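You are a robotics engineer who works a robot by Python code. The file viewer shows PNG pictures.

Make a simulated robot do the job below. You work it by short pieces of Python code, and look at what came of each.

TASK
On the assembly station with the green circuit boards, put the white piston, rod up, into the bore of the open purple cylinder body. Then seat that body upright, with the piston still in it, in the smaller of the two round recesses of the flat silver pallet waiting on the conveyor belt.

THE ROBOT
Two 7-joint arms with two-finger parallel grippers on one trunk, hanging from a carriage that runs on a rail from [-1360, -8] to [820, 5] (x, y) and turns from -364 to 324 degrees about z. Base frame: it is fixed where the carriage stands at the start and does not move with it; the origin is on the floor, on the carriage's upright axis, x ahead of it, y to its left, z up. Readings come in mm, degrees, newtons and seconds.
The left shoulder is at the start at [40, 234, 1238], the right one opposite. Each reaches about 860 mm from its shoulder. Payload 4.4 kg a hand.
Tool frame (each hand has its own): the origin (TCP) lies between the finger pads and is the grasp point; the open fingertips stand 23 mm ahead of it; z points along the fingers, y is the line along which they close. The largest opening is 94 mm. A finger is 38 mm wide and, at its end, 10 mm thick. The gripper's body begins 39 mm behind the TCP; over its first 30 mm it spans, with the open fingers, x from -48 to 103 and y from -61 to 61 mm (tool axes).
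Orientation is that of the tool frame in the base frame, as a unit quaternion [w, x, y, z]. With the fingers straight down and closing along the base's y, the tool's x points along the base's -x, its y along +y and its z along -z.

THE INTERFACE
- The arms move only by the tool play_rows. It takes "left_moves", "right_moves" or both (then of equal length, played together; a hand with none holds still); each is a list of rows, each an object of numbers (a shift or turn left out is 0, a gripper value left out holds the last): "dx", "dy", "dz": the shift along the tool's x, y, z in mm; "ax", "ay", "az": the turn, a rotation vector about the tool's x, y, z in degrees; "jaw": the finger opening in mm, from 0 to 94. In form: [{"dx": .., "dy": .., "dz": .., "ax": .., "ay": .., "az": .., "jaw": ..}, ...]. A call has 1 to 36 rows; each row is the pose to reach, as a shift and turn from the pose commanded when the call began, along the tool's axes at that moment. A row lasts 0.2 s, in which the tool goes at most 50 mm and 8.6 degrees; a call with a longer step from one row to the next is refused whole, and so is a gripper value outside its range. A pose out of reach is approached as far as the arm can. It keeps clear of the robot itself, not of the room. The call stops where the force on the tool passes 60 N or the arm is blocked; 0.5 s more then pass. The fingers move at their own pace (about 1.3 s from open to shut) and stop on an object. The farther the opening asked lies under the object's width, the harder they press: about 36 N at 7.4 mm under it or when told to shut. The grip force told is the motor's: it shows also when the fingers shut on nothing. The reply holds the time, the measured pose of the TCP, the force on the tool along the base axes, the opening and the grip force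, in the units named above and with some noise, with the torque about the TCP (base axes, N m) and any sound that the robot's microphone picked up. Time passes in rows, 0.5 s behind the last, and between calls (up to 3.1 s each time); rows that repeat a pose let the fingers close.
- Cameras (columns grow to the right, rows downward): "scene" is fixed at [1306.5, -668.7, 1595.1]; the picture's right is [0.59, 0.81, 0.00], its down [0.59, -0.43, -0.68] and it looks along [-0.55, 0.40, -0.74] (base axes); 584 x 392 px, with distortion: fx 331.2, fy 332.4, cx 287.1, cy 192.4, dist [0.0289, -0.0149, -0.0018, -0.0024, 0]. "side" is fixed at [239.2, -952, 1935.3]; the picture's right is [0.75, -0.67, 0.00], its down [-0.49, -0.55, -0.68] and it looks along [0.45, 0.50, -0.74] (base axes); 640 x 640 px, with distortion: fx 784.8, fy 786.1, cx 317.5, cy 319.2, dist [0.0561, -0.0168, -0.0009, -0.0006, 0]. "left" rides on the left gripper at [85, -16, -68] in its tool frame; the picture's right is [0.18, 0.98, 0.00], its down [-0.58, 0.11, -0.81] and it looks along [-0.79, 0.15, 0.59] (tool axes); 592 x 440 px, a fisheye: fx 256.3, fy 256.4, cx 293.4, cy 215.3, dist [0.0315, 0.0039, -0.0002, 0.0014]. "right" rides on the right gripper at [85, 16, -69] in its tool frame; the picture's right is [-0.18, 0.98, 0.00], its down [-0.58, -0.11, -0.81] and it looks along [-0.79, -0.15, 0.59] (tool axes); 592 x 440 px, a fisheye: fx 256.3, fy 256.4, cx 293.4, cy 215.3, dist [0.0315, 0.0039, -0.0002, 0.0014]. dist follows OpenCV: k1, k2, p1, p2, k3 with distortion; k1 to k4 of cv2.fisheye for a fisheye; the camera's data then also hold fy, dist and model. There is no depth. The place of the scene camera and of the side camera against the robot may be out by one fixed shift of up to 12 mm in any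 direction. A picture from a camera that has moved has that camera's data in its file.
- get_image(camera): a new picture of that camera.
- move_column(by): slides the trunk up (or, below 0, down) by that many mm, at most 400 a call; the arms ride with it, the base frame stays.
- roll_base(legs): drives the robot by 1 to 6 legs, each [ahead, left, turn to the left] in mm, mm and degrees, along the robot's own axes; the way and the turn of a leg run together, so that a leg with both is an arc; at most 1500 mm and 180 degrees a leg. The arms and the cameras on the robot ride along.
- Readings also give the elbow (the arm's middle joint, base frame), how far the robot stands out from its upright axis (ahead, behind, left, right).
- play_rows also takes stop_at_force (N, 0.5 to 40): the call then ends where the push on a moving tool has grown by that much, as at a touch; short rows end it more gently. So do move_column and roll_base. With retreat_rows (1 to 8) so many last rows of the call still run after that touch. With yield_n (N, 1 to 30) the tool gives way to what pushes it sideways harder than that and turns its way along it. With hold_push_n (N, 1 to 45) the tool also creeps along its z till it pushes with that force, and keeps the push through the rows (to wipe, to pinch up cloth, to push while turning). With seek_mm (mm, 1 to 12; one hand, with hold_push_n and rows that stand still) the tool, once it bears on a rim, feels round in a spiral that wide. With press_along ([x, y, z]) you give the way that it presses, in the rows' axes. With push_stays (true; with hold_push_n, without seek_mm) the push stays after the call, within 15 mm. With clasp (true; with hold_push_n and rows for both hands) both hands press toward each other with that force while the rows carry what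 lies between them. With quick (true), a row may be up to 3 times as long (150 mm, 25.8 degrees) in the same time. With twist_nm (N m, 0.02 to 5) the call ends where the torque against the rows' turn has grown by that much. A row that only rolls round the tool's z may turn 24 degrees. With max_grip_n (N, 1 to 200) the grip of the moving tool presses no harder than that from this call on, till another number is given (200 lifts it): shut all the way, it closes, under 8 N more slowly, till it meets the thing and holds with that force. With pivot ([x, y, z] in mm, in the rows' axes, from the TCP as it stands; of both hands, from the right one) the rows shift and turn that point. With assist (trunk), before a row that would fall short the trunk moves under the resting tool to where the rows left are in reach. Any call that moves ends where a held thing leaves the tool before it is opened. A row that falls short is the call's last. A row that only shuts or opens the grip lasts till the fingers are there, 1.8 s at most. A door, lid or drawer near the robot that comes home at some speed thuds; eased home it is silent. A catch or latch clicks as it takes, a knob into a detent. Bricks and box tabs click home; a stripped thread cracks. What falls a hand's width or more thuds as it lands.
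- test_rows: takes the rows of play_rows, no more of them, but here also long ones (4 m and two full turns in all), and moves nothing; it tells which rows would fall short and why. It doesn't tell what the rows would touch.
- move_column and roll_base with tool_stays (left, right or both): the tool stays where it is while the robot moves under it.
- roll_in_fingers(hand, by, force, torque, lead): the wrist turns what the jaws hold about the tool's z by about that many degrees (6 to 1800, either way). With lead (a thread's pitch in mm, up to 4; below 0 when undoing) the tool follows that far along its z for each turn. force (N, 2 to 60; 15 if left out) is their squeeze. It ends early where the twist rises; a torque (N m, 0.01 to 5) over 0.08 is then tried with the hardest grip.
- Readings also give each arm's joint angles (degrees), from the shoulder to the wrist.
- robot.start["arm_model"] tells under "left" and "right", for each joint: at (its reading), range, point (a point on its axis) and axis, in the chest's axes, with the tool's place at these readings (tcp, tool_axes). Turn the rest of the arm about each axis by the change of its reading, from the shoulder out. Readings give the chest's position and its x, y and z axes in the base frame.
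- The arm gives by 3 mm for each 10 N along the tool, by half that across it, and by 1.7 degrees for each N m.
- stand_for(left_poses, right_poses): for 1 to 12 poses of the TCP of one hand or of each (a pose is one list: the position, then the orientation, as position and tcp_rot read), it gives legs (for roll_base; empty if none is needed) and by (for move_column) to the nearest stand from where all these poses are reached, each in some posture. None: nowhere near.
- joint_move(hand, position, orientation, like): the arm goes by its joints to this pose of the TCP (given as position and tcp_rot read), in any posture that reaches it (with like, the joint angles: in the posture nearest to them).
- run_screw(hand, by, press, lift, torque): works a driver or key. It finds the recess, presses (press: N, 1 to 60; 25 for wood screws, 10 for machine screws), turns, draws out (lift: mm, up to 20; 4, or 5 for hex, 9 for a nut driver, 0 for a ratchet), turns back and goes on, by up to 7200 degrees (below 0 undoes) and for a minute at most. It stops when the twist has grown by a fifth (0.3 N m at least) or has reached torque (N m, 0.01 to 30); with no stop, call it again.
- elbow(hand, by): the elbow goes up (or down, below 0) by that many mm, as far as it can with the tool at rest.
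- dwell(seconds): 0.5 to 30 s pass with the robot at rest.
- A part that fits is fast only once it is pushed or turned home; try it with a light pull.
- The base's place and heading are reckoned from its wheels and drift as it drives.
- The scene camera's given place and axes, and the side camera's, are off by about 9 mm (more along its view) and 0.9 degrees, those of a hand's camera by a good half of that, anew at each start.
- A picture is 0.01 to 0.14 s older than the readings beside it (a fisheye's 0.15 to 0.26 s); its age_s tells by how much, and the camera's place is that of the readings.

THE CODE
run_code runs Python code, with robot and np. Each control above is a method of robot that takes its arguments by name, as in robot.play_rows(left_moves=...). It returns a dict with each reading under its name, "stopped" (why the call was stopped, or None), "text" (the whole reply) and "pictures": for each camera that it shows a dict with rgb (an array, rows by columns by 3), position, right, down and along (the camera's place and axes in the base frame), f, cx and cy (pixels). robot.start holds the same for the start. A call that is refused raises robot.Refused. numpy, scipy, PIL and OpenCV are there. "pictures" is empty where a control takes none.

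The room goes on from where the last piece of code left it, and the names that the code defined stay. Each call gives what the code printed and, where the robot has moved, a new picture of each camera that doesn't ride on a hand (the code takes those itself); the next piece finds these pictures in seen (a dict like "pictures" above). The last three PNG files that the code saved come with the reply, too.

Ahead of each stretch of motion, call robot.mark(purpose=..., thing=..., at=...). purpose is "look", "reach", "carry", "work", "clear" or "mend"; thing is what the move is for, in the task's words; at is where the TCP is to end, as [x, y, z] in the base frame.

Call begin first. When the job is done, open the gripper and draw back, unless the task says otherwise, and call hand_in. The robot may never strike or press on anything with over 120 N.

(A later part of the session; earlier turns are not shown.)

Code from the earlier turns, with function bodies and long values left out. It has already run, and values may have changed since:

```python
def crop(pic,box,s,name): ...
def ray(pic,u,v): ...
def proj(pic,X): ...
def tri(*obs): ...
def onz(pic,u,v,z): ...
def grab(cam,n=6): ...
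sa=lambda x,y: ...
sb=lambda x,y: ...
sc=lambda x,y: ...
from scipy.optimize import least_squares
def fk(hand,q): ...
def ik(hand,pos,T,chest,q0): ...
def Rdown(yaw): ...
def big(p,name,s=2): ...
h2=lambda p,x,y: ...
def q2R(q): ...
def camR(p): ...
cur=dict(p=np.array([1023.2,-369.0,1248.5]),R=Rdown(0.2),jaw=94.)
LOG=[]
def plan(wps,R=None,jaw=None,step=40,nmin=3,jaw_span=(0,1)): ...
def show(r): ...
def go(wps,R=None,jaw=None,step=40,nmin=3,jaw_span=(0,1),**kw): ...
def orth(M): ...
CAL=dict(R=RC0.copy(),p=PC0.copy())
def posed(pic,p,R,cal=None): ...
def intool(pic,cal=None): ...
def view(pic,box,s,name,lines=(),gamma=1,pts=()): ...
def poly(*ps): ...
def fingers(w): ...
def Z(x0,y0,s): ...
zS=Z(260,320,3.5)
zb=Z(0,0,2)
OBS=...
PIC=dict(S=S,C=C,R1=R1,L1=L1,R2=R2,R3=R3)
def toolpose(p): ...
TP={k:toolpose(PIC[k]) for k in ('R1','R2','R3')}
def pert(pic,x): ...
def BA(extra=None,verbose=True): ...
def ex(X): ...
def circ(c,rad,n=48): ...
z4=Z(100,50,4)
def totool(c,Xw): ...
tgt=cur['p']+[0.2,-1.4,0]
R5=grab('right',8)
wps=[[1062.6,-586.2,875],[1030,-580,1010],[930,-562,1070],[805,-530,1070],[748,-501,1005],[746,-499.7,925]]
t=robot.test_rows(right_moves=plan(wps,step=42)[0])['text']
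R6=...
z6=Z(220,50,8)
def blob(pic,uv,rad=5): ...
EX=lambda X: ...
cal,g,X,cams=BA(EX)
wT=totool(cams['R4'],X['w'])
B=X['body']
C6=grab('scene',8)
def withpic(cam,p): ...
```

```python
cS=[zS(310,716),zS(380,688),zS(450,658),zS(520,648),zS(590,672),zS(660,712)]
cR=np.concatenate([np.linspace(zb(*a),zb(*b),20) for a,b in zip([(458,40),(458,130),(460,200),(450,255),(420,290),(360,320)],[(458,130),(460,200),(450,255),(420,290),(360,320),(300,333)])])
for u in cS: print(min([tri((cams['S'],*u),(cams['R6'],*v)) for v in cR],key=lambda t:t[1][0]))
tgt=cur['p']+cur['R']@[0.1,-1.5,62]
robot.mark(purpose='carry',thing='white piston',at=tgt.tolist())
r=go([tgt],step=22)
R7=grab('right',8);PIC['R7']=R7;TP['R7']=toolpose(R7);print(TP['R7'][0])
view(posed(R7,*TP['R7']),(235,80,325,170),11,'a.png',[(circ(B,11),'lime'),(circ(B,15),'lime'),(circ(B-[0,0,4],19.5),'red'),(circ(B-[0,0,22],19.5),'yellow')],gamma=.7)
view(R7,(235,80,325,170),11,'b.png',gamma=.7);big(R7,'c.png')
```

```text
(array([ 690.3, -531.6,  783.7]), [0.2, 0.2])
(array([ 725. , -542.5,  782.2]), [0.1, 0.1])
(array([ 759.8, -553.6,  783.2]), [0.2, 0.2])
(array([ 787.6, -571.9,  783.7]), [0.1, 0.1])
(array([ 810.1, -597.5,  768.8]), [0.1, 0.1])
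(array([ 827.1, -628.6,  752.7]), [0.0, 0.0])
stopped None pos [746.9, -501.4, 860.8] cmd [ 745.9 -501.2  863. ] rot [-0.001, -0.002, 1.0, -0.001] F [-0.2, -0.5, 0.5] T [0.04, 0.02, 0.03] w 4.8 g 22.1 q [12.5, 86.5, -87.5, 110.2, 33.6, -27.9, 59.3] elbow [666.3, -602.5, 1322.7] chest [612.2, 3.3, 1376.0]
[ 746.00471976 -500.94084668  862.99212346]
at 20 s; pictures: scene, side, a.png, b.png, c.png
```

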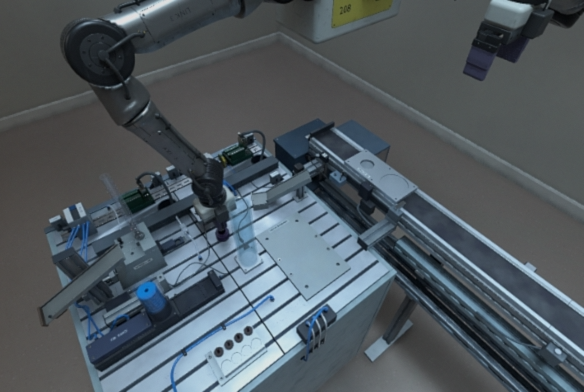

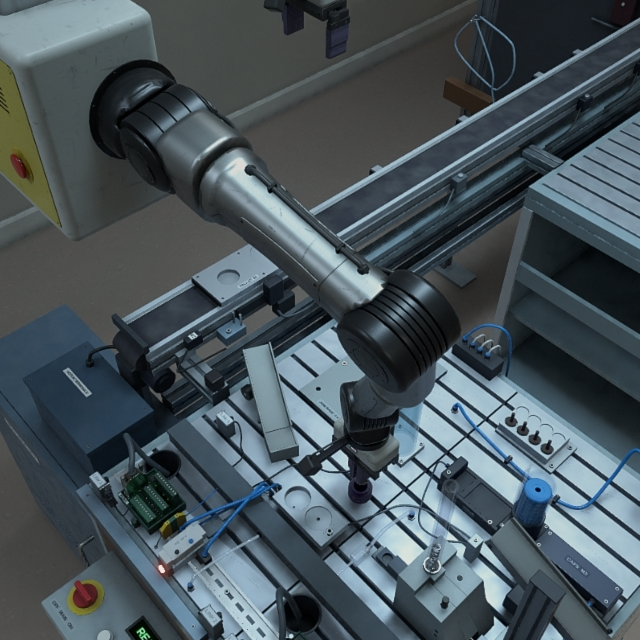

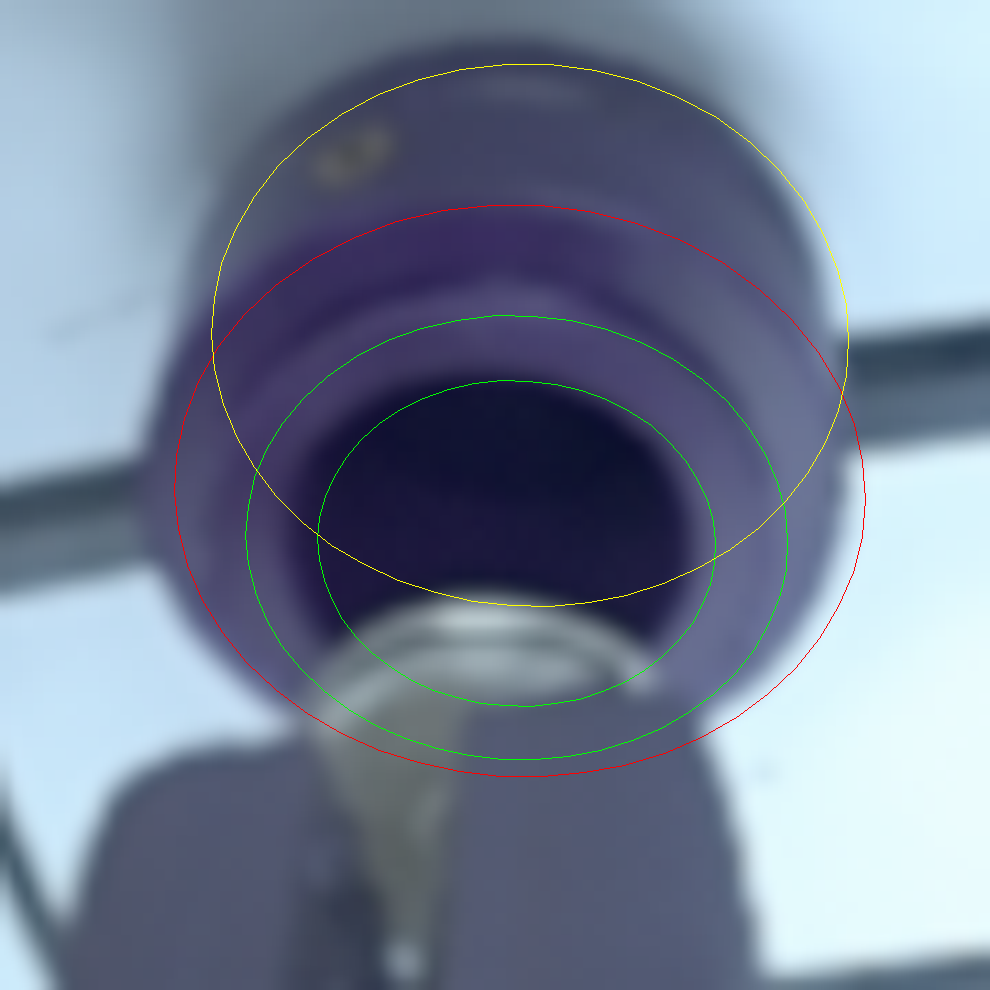

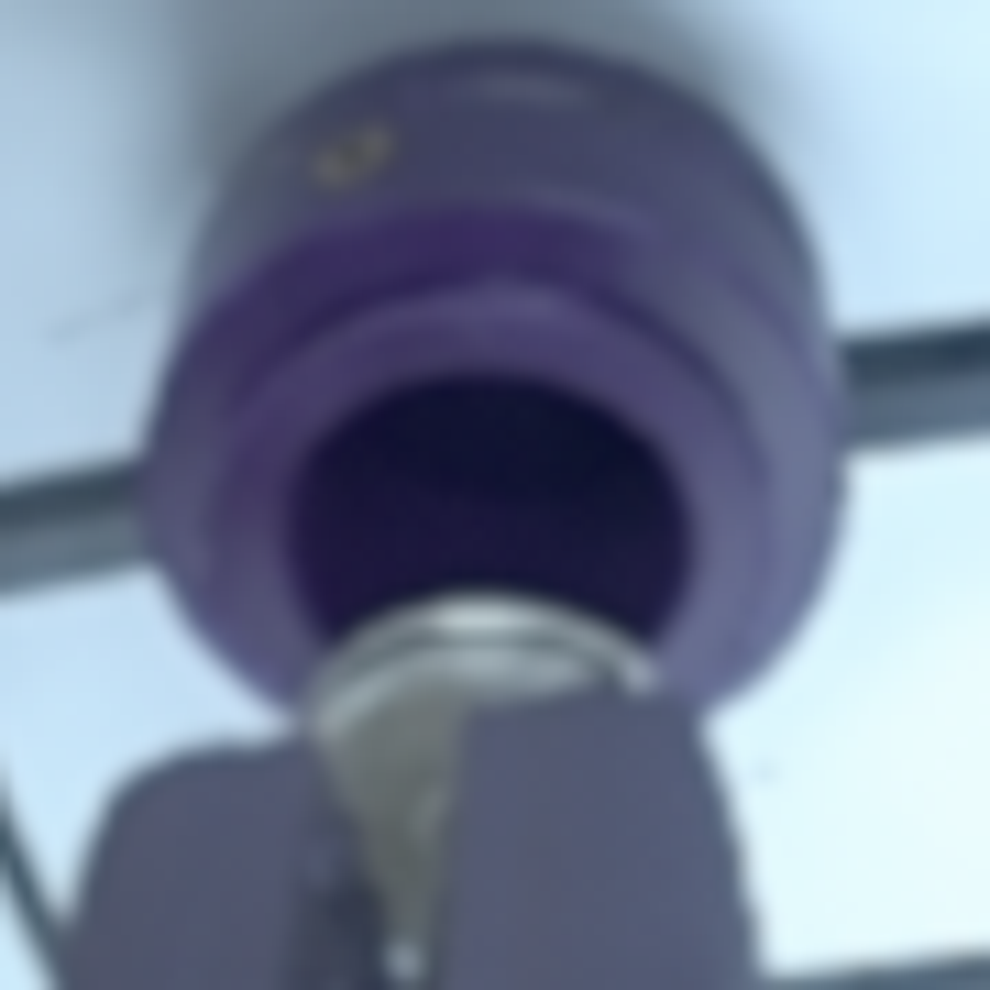

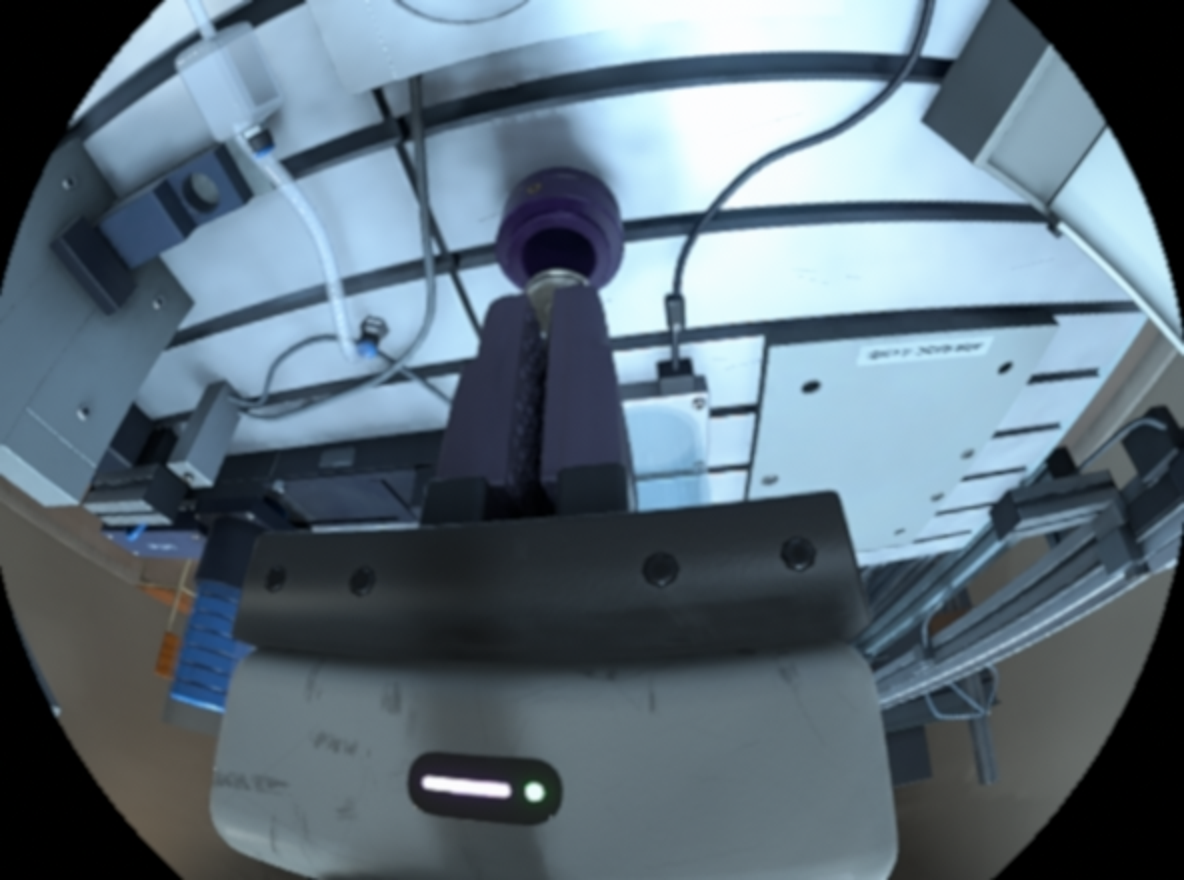

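```python
from scipy.ndimage import map_coordinates, gaussian_filter1d
def edges(cam,c,rad,angs,sign,half=2.5,chan=None):
    gI=cam['fl'].mean(2) if chan is None else cam['fl']@np.array(chan,float);out=[]
    for a in np.radians(angs):
        u=np.array([np.cos(a),np.sin(a),0]);tn=np.array([-u[1],u[0],0]);p=proj(cam,[c+rad*u,c+rad*u+.1*tn,c+(rad+1)*u]);t=p[1]-p[0];n=np.array([-t[1],t[0]]);n/=np.linalg.norm(n);n*=np.sign(n@(p[2]-p[0]))
        s=np.arange(-half-1,half+1.01,.1);q=p[0]+s[:,None]*n;v=map_coordinates(gI,[q[:,1],q[:,0]],order=3);d=sign*gaussian_filter1d(v,4,order=1)[10:-10];k=d.argmax()
        if 0<k<len(d)-1 and d[k]>.08: out.append(q[k+10])
    return np.array(out)
def fitc(cam,uv,z,rad=None):
    P_=np.array([onz(cam,*u,z)[:2] for u in uv])
    s=least_squares(lambda x:np.linalg.norm(P_-x[:2],axis=1)-(x[2] if rad is None else rad),np.r_[P_.mean(0) if np.abs(P_).max()>100 else [0,0],10],loss='soft_l1',f_scale=.15)
    return s.x.round(2),round(s.fun.std(),2)
T6,T7=intool(R6),intool(R7)
e6=edges(T6,np.array([.2,-1.6,120.8]),11.1,np.arange(50,310,6),1);e7=edges(T7,np.array([.2,-1.2,59]),11.1,np.arange(-125,125,5),1)
ep=edges(T7,np.array([.2,0,41.5]),10,np.arange(-45,62,4),-1)
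for z in (56,58,59,60,62): print(z,'R6',fitc(T6,e6,z+62),'R7',fitc(T7,e7,z))
for z in (40,41,42,43): print('piston',z,fitc(T7,ep,z,10),fitc(T7,ep,z))
OBS['R7']=dict(body=proj(T7,np.r_[fitc(T7,e7,59)[0][:2],59])[0],h1=blob(R7,zb(1005,368),6),h2=blob(R7,zb(811,386),7),h3=blob(R7,zb(899,531),4))
OBS['R6']['body']=proj(T6,np.r_[fitc(T6,e6,121)[0][:2],121])[0]
cal,g,X,cams=BA(EX);CAL.update(cal)
wT=totool(cams['R4'],X['w']);print('piston in tool',wT,'body in tool',totool(cams['R6'],X['body']),totool(cams['R7'],X['body']))
view(T7,(235,80,325,170),11,'a.png',pts=[(e7,'lime'),(ep,'red')],gamma=.7)
```

```text
56 R6 (array([ 1.54, -1.42, 11.09]), np.float64(0.07)) R7 (array([ 3.73, -0.39, 11.  ]), np.float64(0.18))
58 R6 (array([ 0.63, -1.68, 11.21]), np.float64(0.07)) R7 (array([ 2.42, -0.76, 11.18]), np.float64(0.18))
59 R6 (array([ 0.18, -1.81, 11.27]), np.float64(0.07)) R7 (array([ 1.76, -0.94, 11.26]), np.float64(0.18))
60 R6 (array([-0.28, -1.94, 11.33]), np.float64(0.07)) R7 (array([ 1.1 , -1.13, 11.35]), np.float64(0.18))
62 R6 (array([-1.18, -2.2 , 11.44]), np.float64(0.07)) R7 (array([-0.21, -1.5 , 11.53]), np.float64(0.19))
piston 40 (array([ 1.56,  0.09, 10.  ]), np.float64(0.54)) (array([1.74, 0.16, 9.82]), np.float64(0.51))
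piston 41 (array([ 0.88, -0.08, 10.  ]), np.float64(0.53)) (array([ 0.97, -0.05,  9.91]), np.float64(0.52))
piston 42 (array([ 0.2 , -0.25, 10.  ]), np.float64(0.52)) (array([ 0.19, -0.26, 10.01]), np.float64(0.53))
piston 43 (array([-0.48, -0.42, 10.  ]), np.float64(0.52)) (array([-0.59, -0.47, 10.11]), np.float64(0.53))
cost 27.46585232160252 296 cal [ 1.84  7.   -1.55 -0.06  0.42 -0.48] [0.84 0.37 1.23 0.1  0.13 0.14] g [-1.17  0.66  0.01 -9.4  -5.96 -3.61 -2.05]
S [-0.58  1.86  0.05 -0.26 -0.23 -0.15] max big 0.64
C [  1.74  -0.18 -13.98  -0.72  -0.14   0.29] max big 0.58
R1 [ 0.16 -1.18 -0.71  0.09  0.04  0.06] max tube 0.47
L1 [-0.23 -0.48 -0.04 -0.66 -0.07  0.12] max p2 0.31
R2 [ 0.03 -0.02  0.13 -0.03 -0.01  0.06] max w 0.4
R3 [-0.35 -0.55  0.2  -0.04  0.04 -0.03] max d1t 0.49
R4 [ 0.07  0.06 -0.61 -0.03 -0.    0.09] max d4t 0.2
R6 [-0.14 -0.01  0.49  0.05 -0.05 -0.06] max h4 0.21
R7 [ 0.37  0.77 -0.19 -0.02  0.04 -0.  ] max h3 0.23
big [947.3 -32.8 876.1] [2.1 2.  2. ]
body [ 745.6 -501.5  802.2] [1.  0.6 1.7]
d1 [1028.8 -585.9  806.5] [1.  0.6 1.6]
d1t [1028.8 -585.7  828.8] [1.  0.6 1.5]
d2 [1029.2 -610.7  806.5] [1.  0.7 1.6]
d3 [1029.4 -636.   806.5] [1.  0.7 1.6]
d3t [1029.3 -636.   828.8] [1.  0.7 1.5]
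d4 [1029.7 -661.3  806.5] [1.  0.8 1.6]
d4t [1029.5 -661.2  828.7] [1.  0.8 1.5]
fx [ 651.8 -502.5  808.4] [1.2 0.9 2. ]
h1 [ 833.8 -300.   788.7] [1.1 0.8 1.5]
h2 [ 834.9 -407.2  788.5] [1.1 0.6 1.5]
h3 [1015.7 -298.5  788.8] [1.3 0.7 1.5]
h4 [1016.9 -406.1  788.7] [1.1 0.7 1.5]
p1 [797.1 -71.5 876.4] [1.6 1.2 1.9]
p2 [796.3   5.6 876.6] [1.8 1.5 2. ]
p3 [896.8 -71.7 876.5] [1.8 1.3 2. ]
p4 [895.8   5.8 876.5] [1.8 1.4 2. ]
p5 [989.3 -70.4 876.5] [1.8 1.4 2. ]
p6 [988.7   6.6 876.5] [2.  1.5 2. ]
rec [840.2 -33.4 876.2] [1.7 1.3 2. ]
tube [ 860.3 -483.2 1016.7] [2.  1.2 2.3]
w [1061.8 -585.5  806.3] [1.1 0.6 1.6]
wt [1061.8 -585.5  828.8] [1.1 0.6 1.5]
piston in tool [ 0.21445228 -1.1801452  37.03993166] body in tool [  0.48744625  -1.83406501 120.68758473] [ 0.72823448 -1.15359056 60.59743925]
at 20 s; pictures: a.png
```

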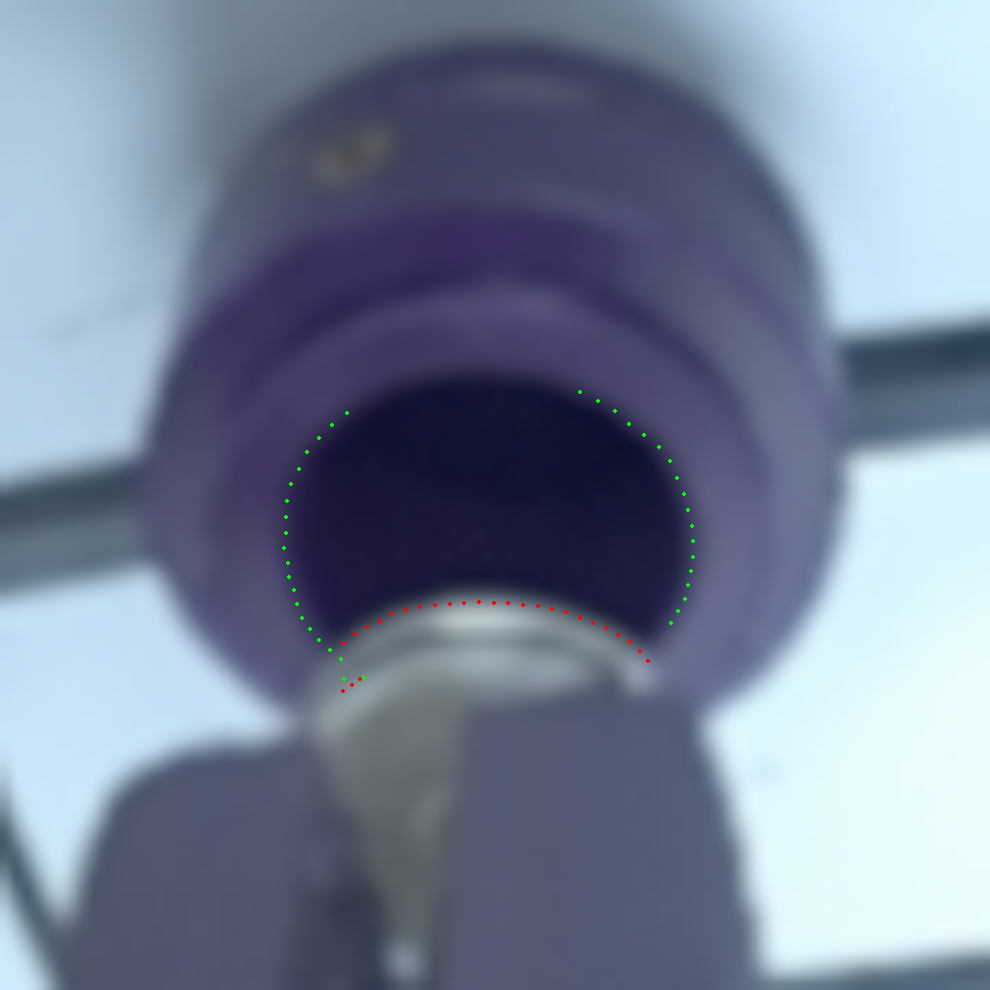

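```python
S7=grab('side',10);C7=grab('scene',10)
T6,T7=intool(R6),intool(R7)
def lin(c): q=dict(c);q['fl']=255*(c['fl']/255)**2.2;return q
for f in (lambda c:c,lin):
    o7=edges(f(T7),np.array([.7,-1.2,64.6]),20,np.r_[np.arange(-140,-102,3),np.arange(120,150,3)],1)
    o6=edges(f(T6),np.array([.5,-1.8,124.7]),20,np.r_[np.arange(115,255,4)],1)
    print(fitc(T7,o7,64.6),fitc(T6,o6,124.7))
    oS=edges(f(cams['S']),X['body']-[0,0,4],20,np.r_[np.arange(-45,95,6)],1,half=1.5);print(fitc(cams['S'],oS,X['body'][2]-4))
e7=edges(T7,np.array([.7,-1.2,60.6]),11.4,np.arange(-112,125,5),1);print(fitc(T7,e7,60.6))
ep=edges(T7,np.array([.2,0,42]),10,np.arange(-33,58,4),-1);print(fitc(T7,ep,42),fitc(T7,ep,42,10))
def toworld(c,Xt): return c['position']+(np.array(Xt)-CAL['p'])@CAL['R']@camR(c).T
B=X['body']
L=[(circ(B,11.3),'lime'),(circ(B-[0,0,4],20),'lime'),(circ(B-[0,0,22],20),'yellow')]
L+=[(toworld(cams['R7'],poly([18.5,12.4,23],[18.5,-12.4,23],[-18.5,-12.4,23],[-18.5,12.4,23],[18.5,12.4,23],[18.5,12.4,0])),'red'),(toworld(cams['R7'],poly([-18.5,-12.4,23],[-18.5,-12.4,0])),'red'),(toworld(cams['R7'],circ([.2,-.2,42],10)),'cyan')]
view(withpic(cams['S'],S7),(335,460,385,510),18,'a.png',L,gamma=.6)
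view(withpic(cams['S'],S7),(335,460,385,510),18,'b.png',gamma=.6)
view(withpic(cams['C'],C7),(200,208,240,248),22,'c.png',L,gamma=.6)
```

```text
(array([ 1.44, -1.02, 19.92]), np.float64(0.13)) (array([ 0.63, -1.73, 19.65]), np.float64(0.09))
(array([ 745.55, -501.38,   19.58]), np.float64(0.14))
(array([ 1.25, -1.07, 20.1 ]), np.float64(0.21)) (array([ 0.54, -1.81, 19.89]), np.float64(0.08))
(array([ 745.16, -501.44,   20.24]), np.float64(0.37))
(array([ 0.85, -1.21, 11.38]), np.float64(0.1))
(array([-1.29, -0.81, 11.51]), np.float64(0.07)) (array([ 0.32, -0.45, 10.  ]), np.float64(0.15))
at 20 s; pictures: a.png, b.png, c.png
```

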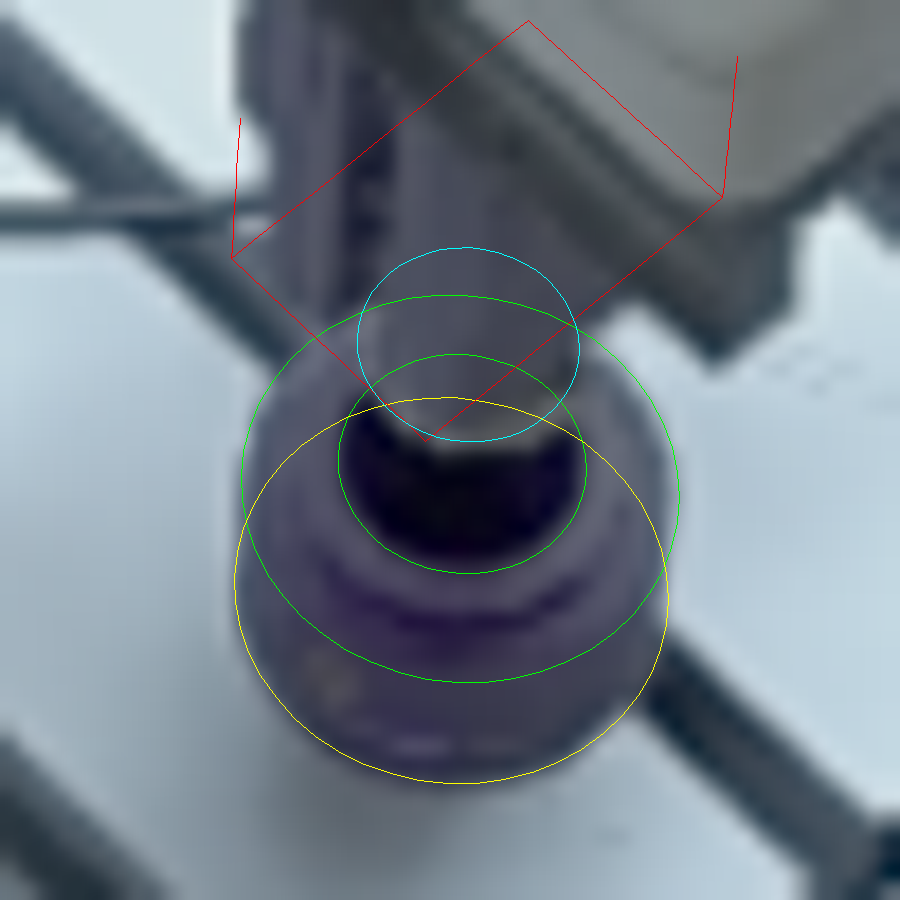

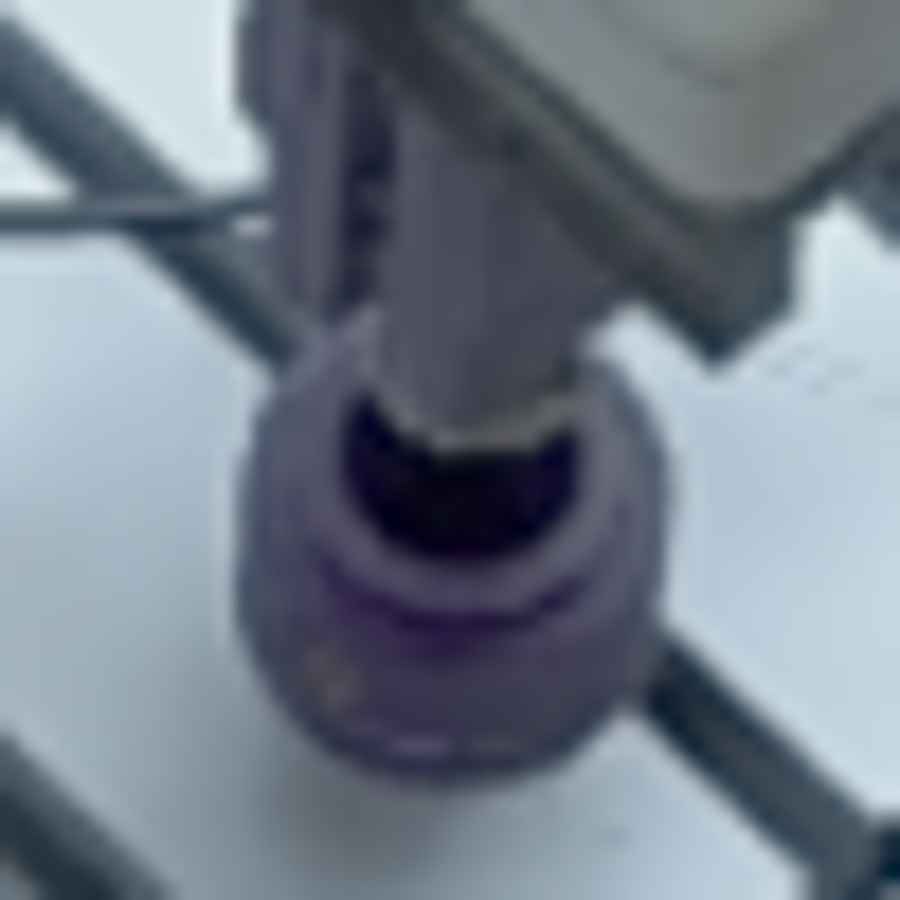

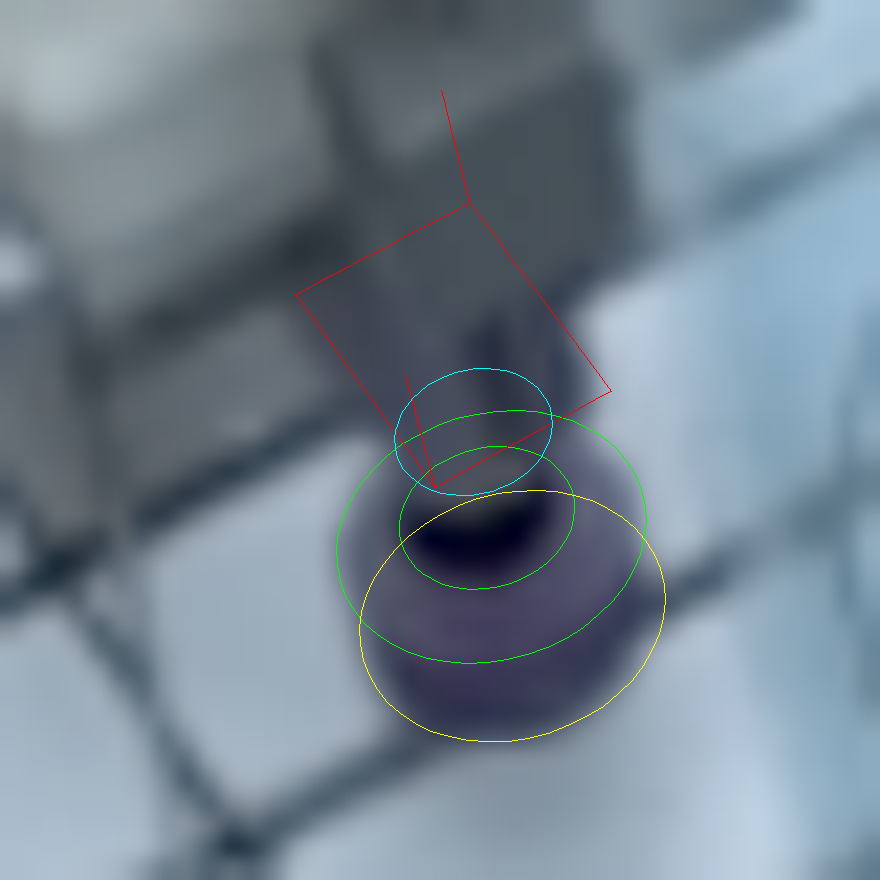

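```python
def rel(rows,**kw):
    r=robot.play_rows(right_moves=rows,**kw);l=rows[-1]
    cur['p']=cur['p']+cur['R']@[l.get('dx',0),l.get('dy',0),l.get('dz',0)]
    LOG.append((cur['p'].copy(),cur['R'].copy(),{k:v for k,v in r.items() if k!='pictures'}));show(r);return r
dz=[3,7,11,14,16,17.5,19,20.5,22,24,26.5,29,31,33,34.5,35.5]
rows=[dict(dx=.7*min(1,(i+1)/3),dy=-.85*min(1,(i+1)/3),dz=z) for i,z in enumerate(dz)]
robot.mark(purpose='carry',thing='white piston',at=(cur['p']+cur['R']@[.7,-.85,35.5]).tolist())
r=rel(rows,stop_at_force=2.5)
R8=grab('right',8);PIC['R8']=R8;TP['R8']=toolpose(R8);print(TP['R8'][0])
view(posed(R8,*TP['R8']),(225,95,335,205),9,'a.png',[(circ(B,11.3),'lime'),(circ(B-[0,0,4],20),'red'),(circ(B-[0,0,22],20),'yellow')],gamma=.6);big(R8,'c.png')
```

```text
stopped stopped in row 16 (right hand): the force on the tool changed by as much as was asked; the commanded pose now lies on the row's line, as far along as the tool got pos [745.7, -502.3, 827.5] cmd [ 745.2 -502.1  827.5] rot [-0.001, -0.002, 1.0, -0.001] F [-0.3, 0.1, 0.7] T [0.02, -0.02, 0.01] w 4.8 g 21.8 q [11.3, 81.8, -87.6, 104.3, 32.5, -26.3, 59.8] elbow [669.9, -596.3, 1294.9] chest [612.2, 3.4, 1376.0]
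[ 745.08655771 -499.78882777  826.7120438 ]
at 23 s; pictures: scene, side, a.png, c.png
```

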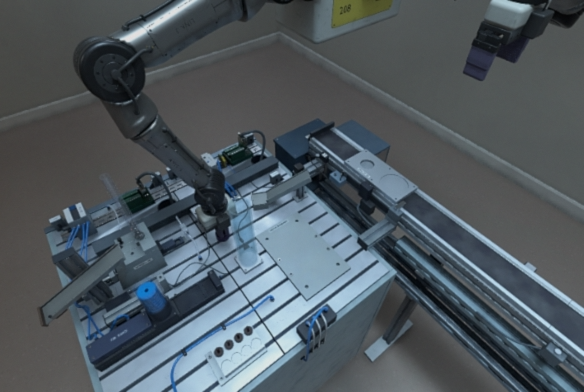

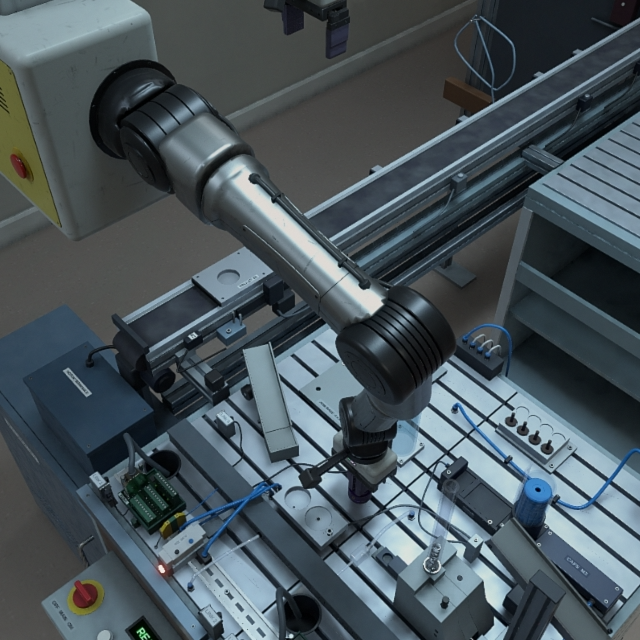

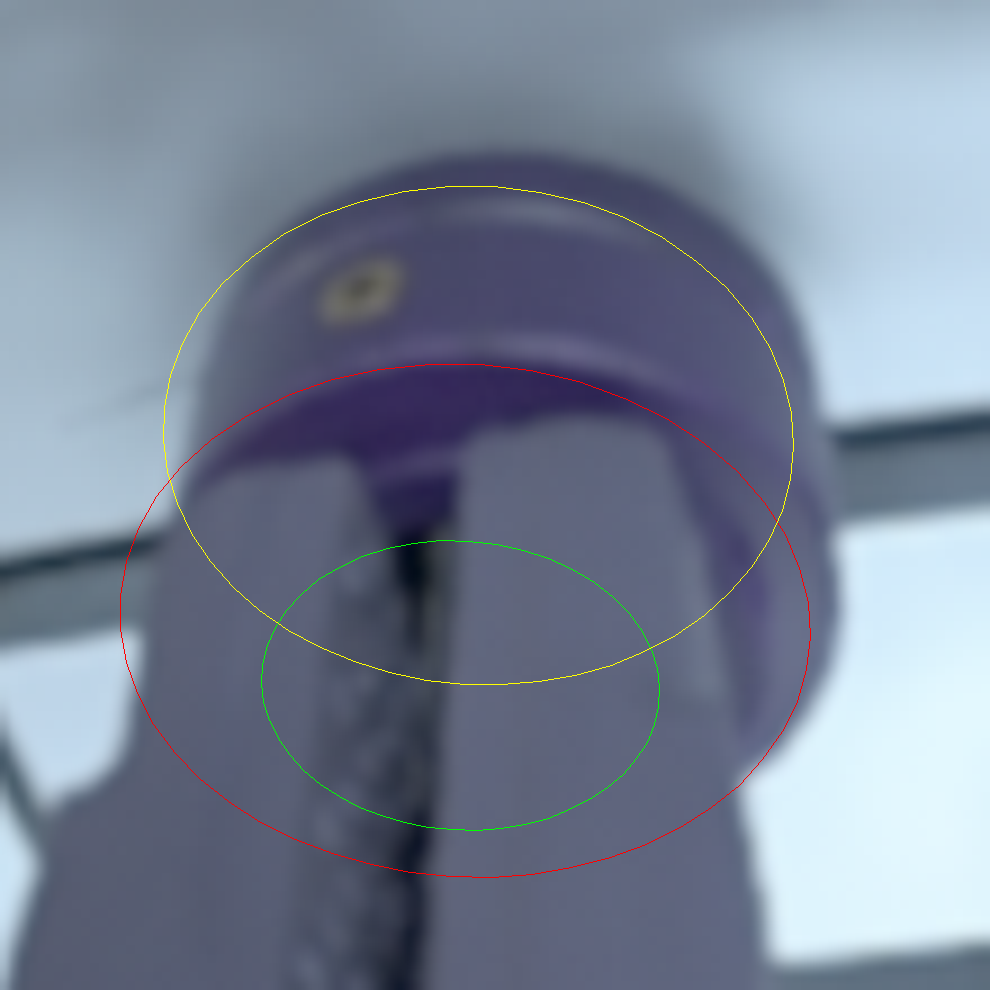

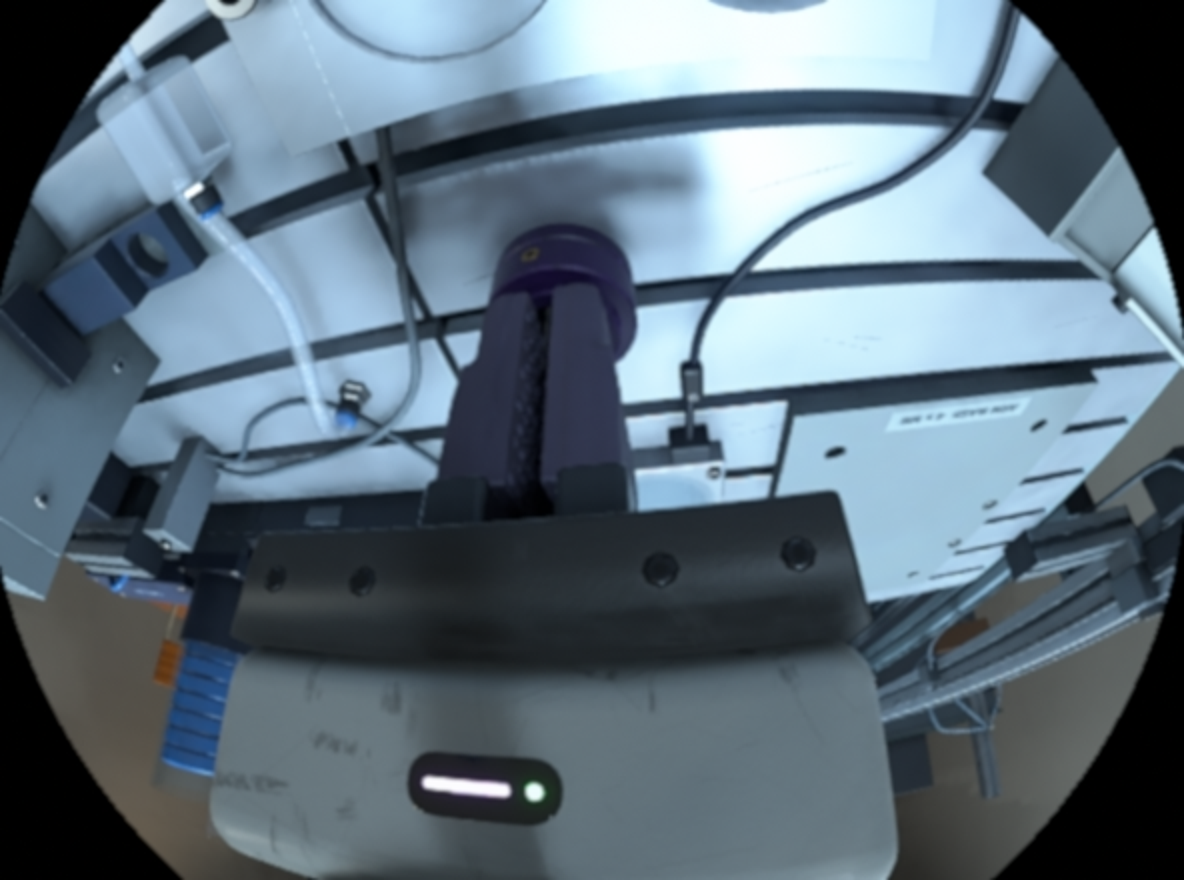

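```python
cur['p'][2]=828.0
robot.mark(purpose='clear',thing='white piston',at=(cur['p']+[0,0,1]).tolist())
r=rel([dict(dz=-.7,jaw=56.),dict(dz=-1.),dict(dz=-1.),dict(dz=-1.)]);cur['jaw']=56
R9=grab('right',8);PIC['R9']=R9;TP['R9']=toolpose(R9);print(TP['R9'][0])
view(intool(R9),(190,90,380,230),6,'a.png',fingers(56),gamma=.6)
Rc=X['rec']
L=[(circ(Rc,22),'lime'),(circ(Rc-[0,0,6],22),'yellow'),(circ(Rc-[0,0,10],22),'red')]
view(cams['S'],(208,260,248,295),24,'b.png',L)
view(cams['L1'],(255,158,285,184),30,'c.png',L)
```

```text
stopped None pos [745.1, -501.8, 828.3] cmd [ 745.2 -502.1  829. ] rot [-0.001, -0.002, 1.0, -0.001] F [1.3, 0.0, 0.2] T [0.0, 0.02, -0.01] w 56.2 g 0.1 q [11.2, 81.9, -87.6, 104.4, 32.4, -26.2, 59.8] elbow [669.1, -597.2, 1292.6] chest [612.2, 3.3, 1376.0]
[ 743.99609519 -501.16430619  828.04096401]
at 26 s; pictures: scene, side, a.png, b.png, c.png
```

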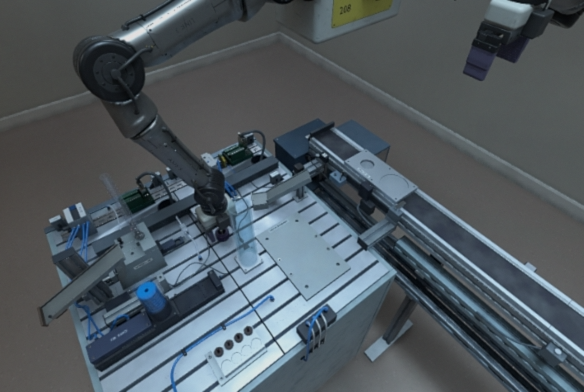

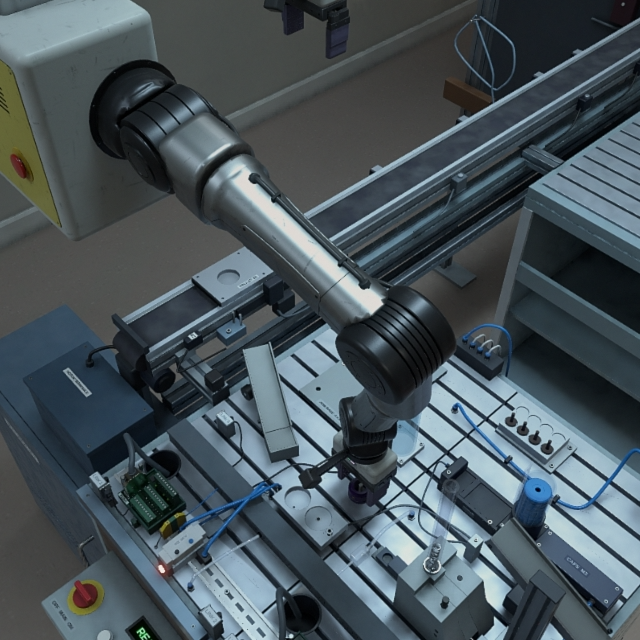

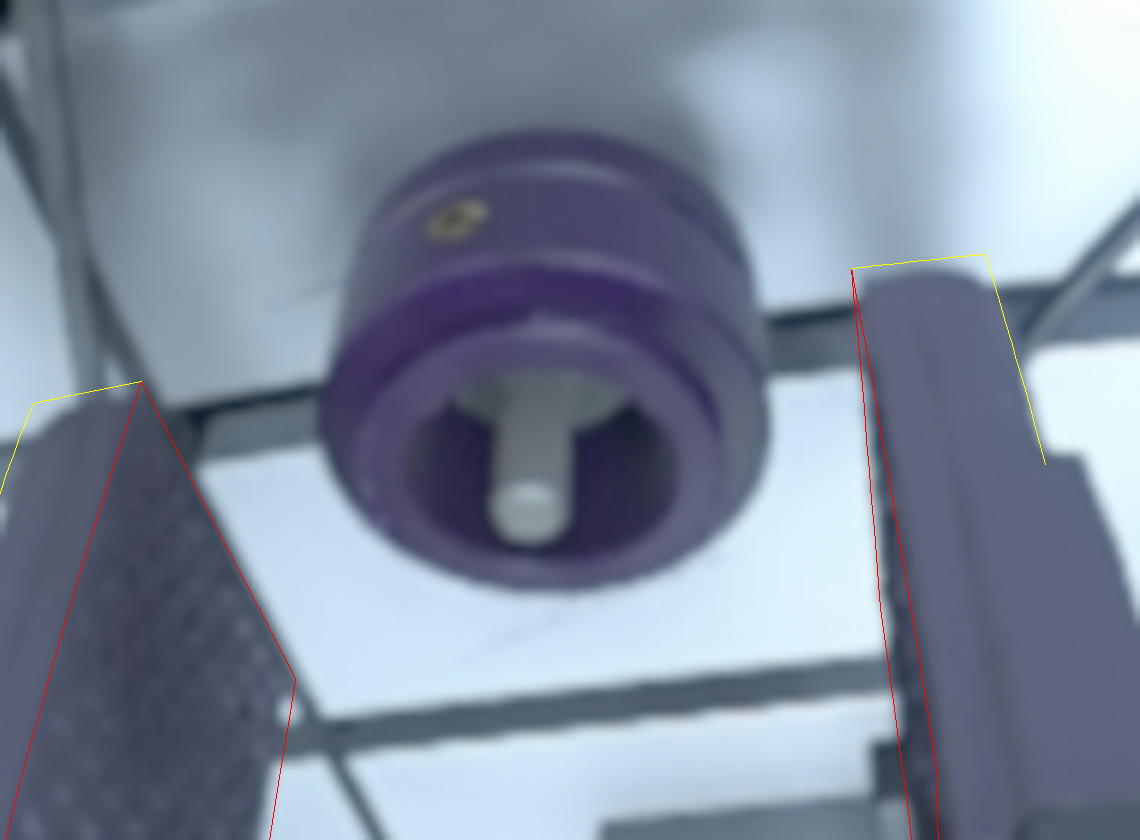

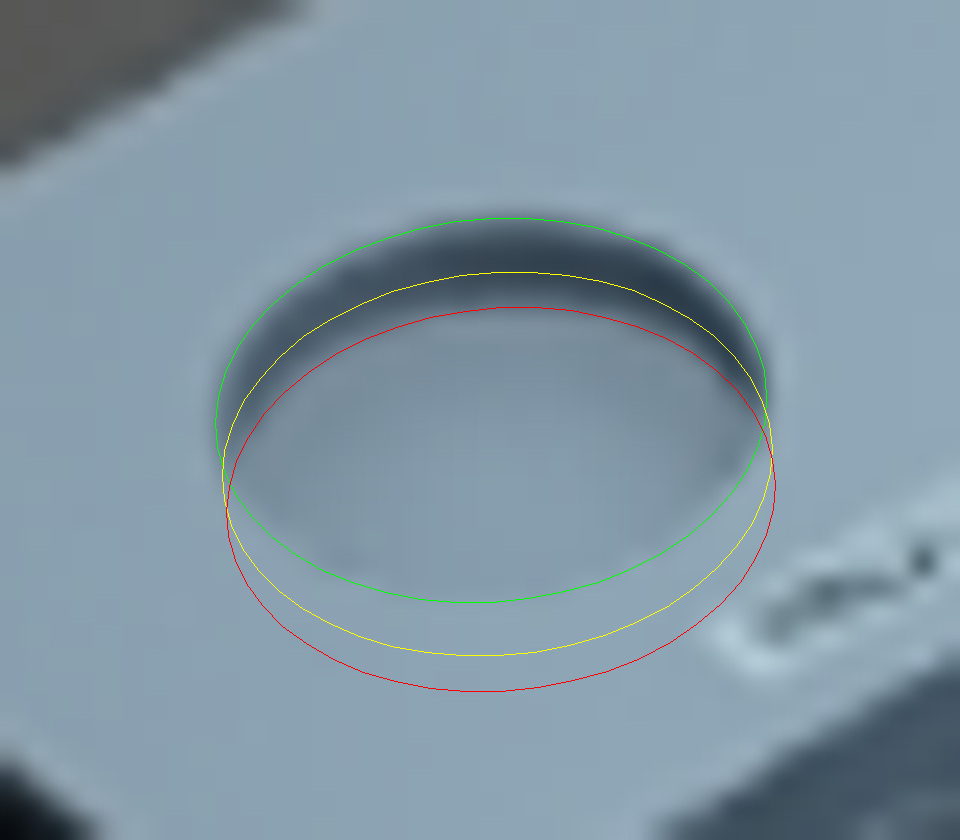

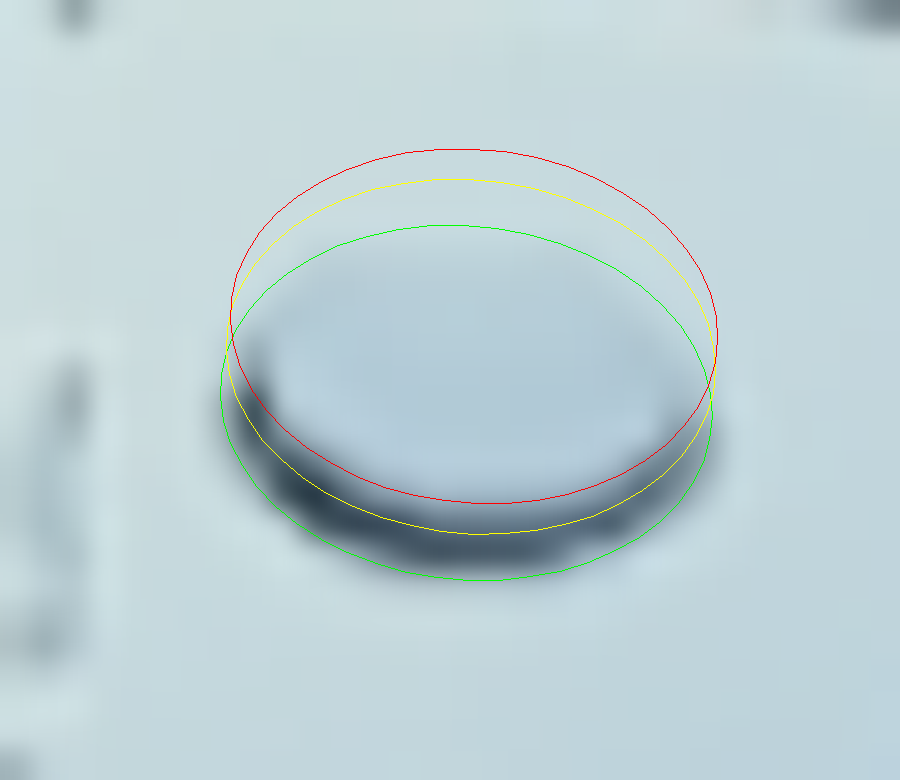

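```python
T9=intool(R9)
e9=edges(T9,np.array([.5,0,25]),11.4,np.r_[np.arange(50,155,5),np.arange(205,310,5)],1,half=3)
o9=edges(lin(T9),np.array([.5,0,29]),20,np.r_[np.arange(112,255,4)],1,half=4)
b9=edges(T9,np.array([.5,0,50]),20,np.r_[np.arange(-60,85,4)],1,half=4)
for z in (23,24,25,26): print('bore',z,fitc(T9,e9,z))
for z in (27,28,29,30): print('shoulder',z,fitc(T9,o9,z),fitc(T9,o9,z,20))
for z in (48,49,50,51): print('bottom',z,fitc(T9,b9,z),fitc(T9,b9,z,20))
view(T9,(225,95,335,205),9,'a.png',pts=[(e9,'lime'),(o9,'red'),(b9,'yellow')],gamma=.6)
q=np.array(r['right_joint angles']);ch=np.array([612,3,1376.])
for p in [[745,-502,815],[745,-500,900],[748,-440,975],[775,-300,995],[820,-140,995],[840,-33,990],[840,-33,900]]:
    q,e=ik('right',np.array(p,float),Rdown(0),ch,q);print(p,q.round(0),round(e,1),(fk('right',q)[2][3]+ch).round())
```

```text
bore 23 (array([ 2.34,  1.13, 11.29]), np.float64(0.32))
bore 24 (array([ 1.44,  0.89, 11.41]), np.float64(0.33))
bore 25 (array([ 0.53,  0.66, 11.53]), np.float64(0.33))
bore 26 (array([-0.37,  0.42, 11.65]), np.float64(0.33))
shoulder 27 (array([ 2.36,  1.23, 19.3 ]), np.float64(0.08)) (array([ 3.21,  1.28, 10.  ]), np.float64(0.19))
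shoulder 28 (array([ 1.5,  1. , 19.5]), np.float64(0.08)) (array([ 2.11,  1.04, 10.  ]), np.float64(0.15))
shoulder 29 (array([ 0.63,  0.78, 19.7 ]), np.float64(0.08)) (array([ 1.01,  0.8 , 10.  ]), np.float64(0.11))
shoulder 30 (array([-0.23,  0.56, 19.89]), np.float64(0.08)) (array([-0.1 ,  0.57, 10.  ]), np.float64(0.09))
bottom 48 (array([ 1.23,  1.  , 19.49]), np.float64(0.08)) (array([ 0.63,  0.93, 10.  ]), np.float64(0.15))
bottom 49 (array([ 0.51,  0.82, 19.66]), np.float64(0.08)) (array([ 0.1 ,  0.77, 10.  ]), np.float64(0.12))
bottom 50 (array([-0.22,  0.63, 19.82]), np.float64(0.08)) (array([-0.43,  0.61, 10.  ]), np.float64(0.1))
bottom 51 (array([-0.94,  0.44, 19.99]), np.float64(0.08)) (array([-0.95,  0.44, 10.  ]), np.float64(0.08))
[745, -502, 815] [ 11.  80. -88. 102.  32. -26.  60.] 0.0 [ 672. -595. 1282.]
[745, -500, 900] [ 12.  92. -86. 116.  35. -29.  58.] 0.0 [ 658. -607. 1359.]
[748, -440, 975] [ 15.  98. -84. 134.  33. -41.  64.] 0.0 [ 649. -606. 1401.]
[775, -300, 995] [ 25.  78. -84. 144.  33. -70.  76.] 14.7 [ 700. -591. 1278.]
[820, -140, 995] [  32.   43.  -84.  142.   36. -100.   91.] 0.0 [ 809. -465. 1127.]
[840, -33, 990] [  34.   23.  -84.  130.   38. -107.   96.] 0.0 [ 852. -352. 1081.]
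[840, -33, 900] [ 30.  25. -89. 118.  30. -93.  91.] 0.0 [ 827. -360. 1069.]
at 26 s; pictures: a.png
```

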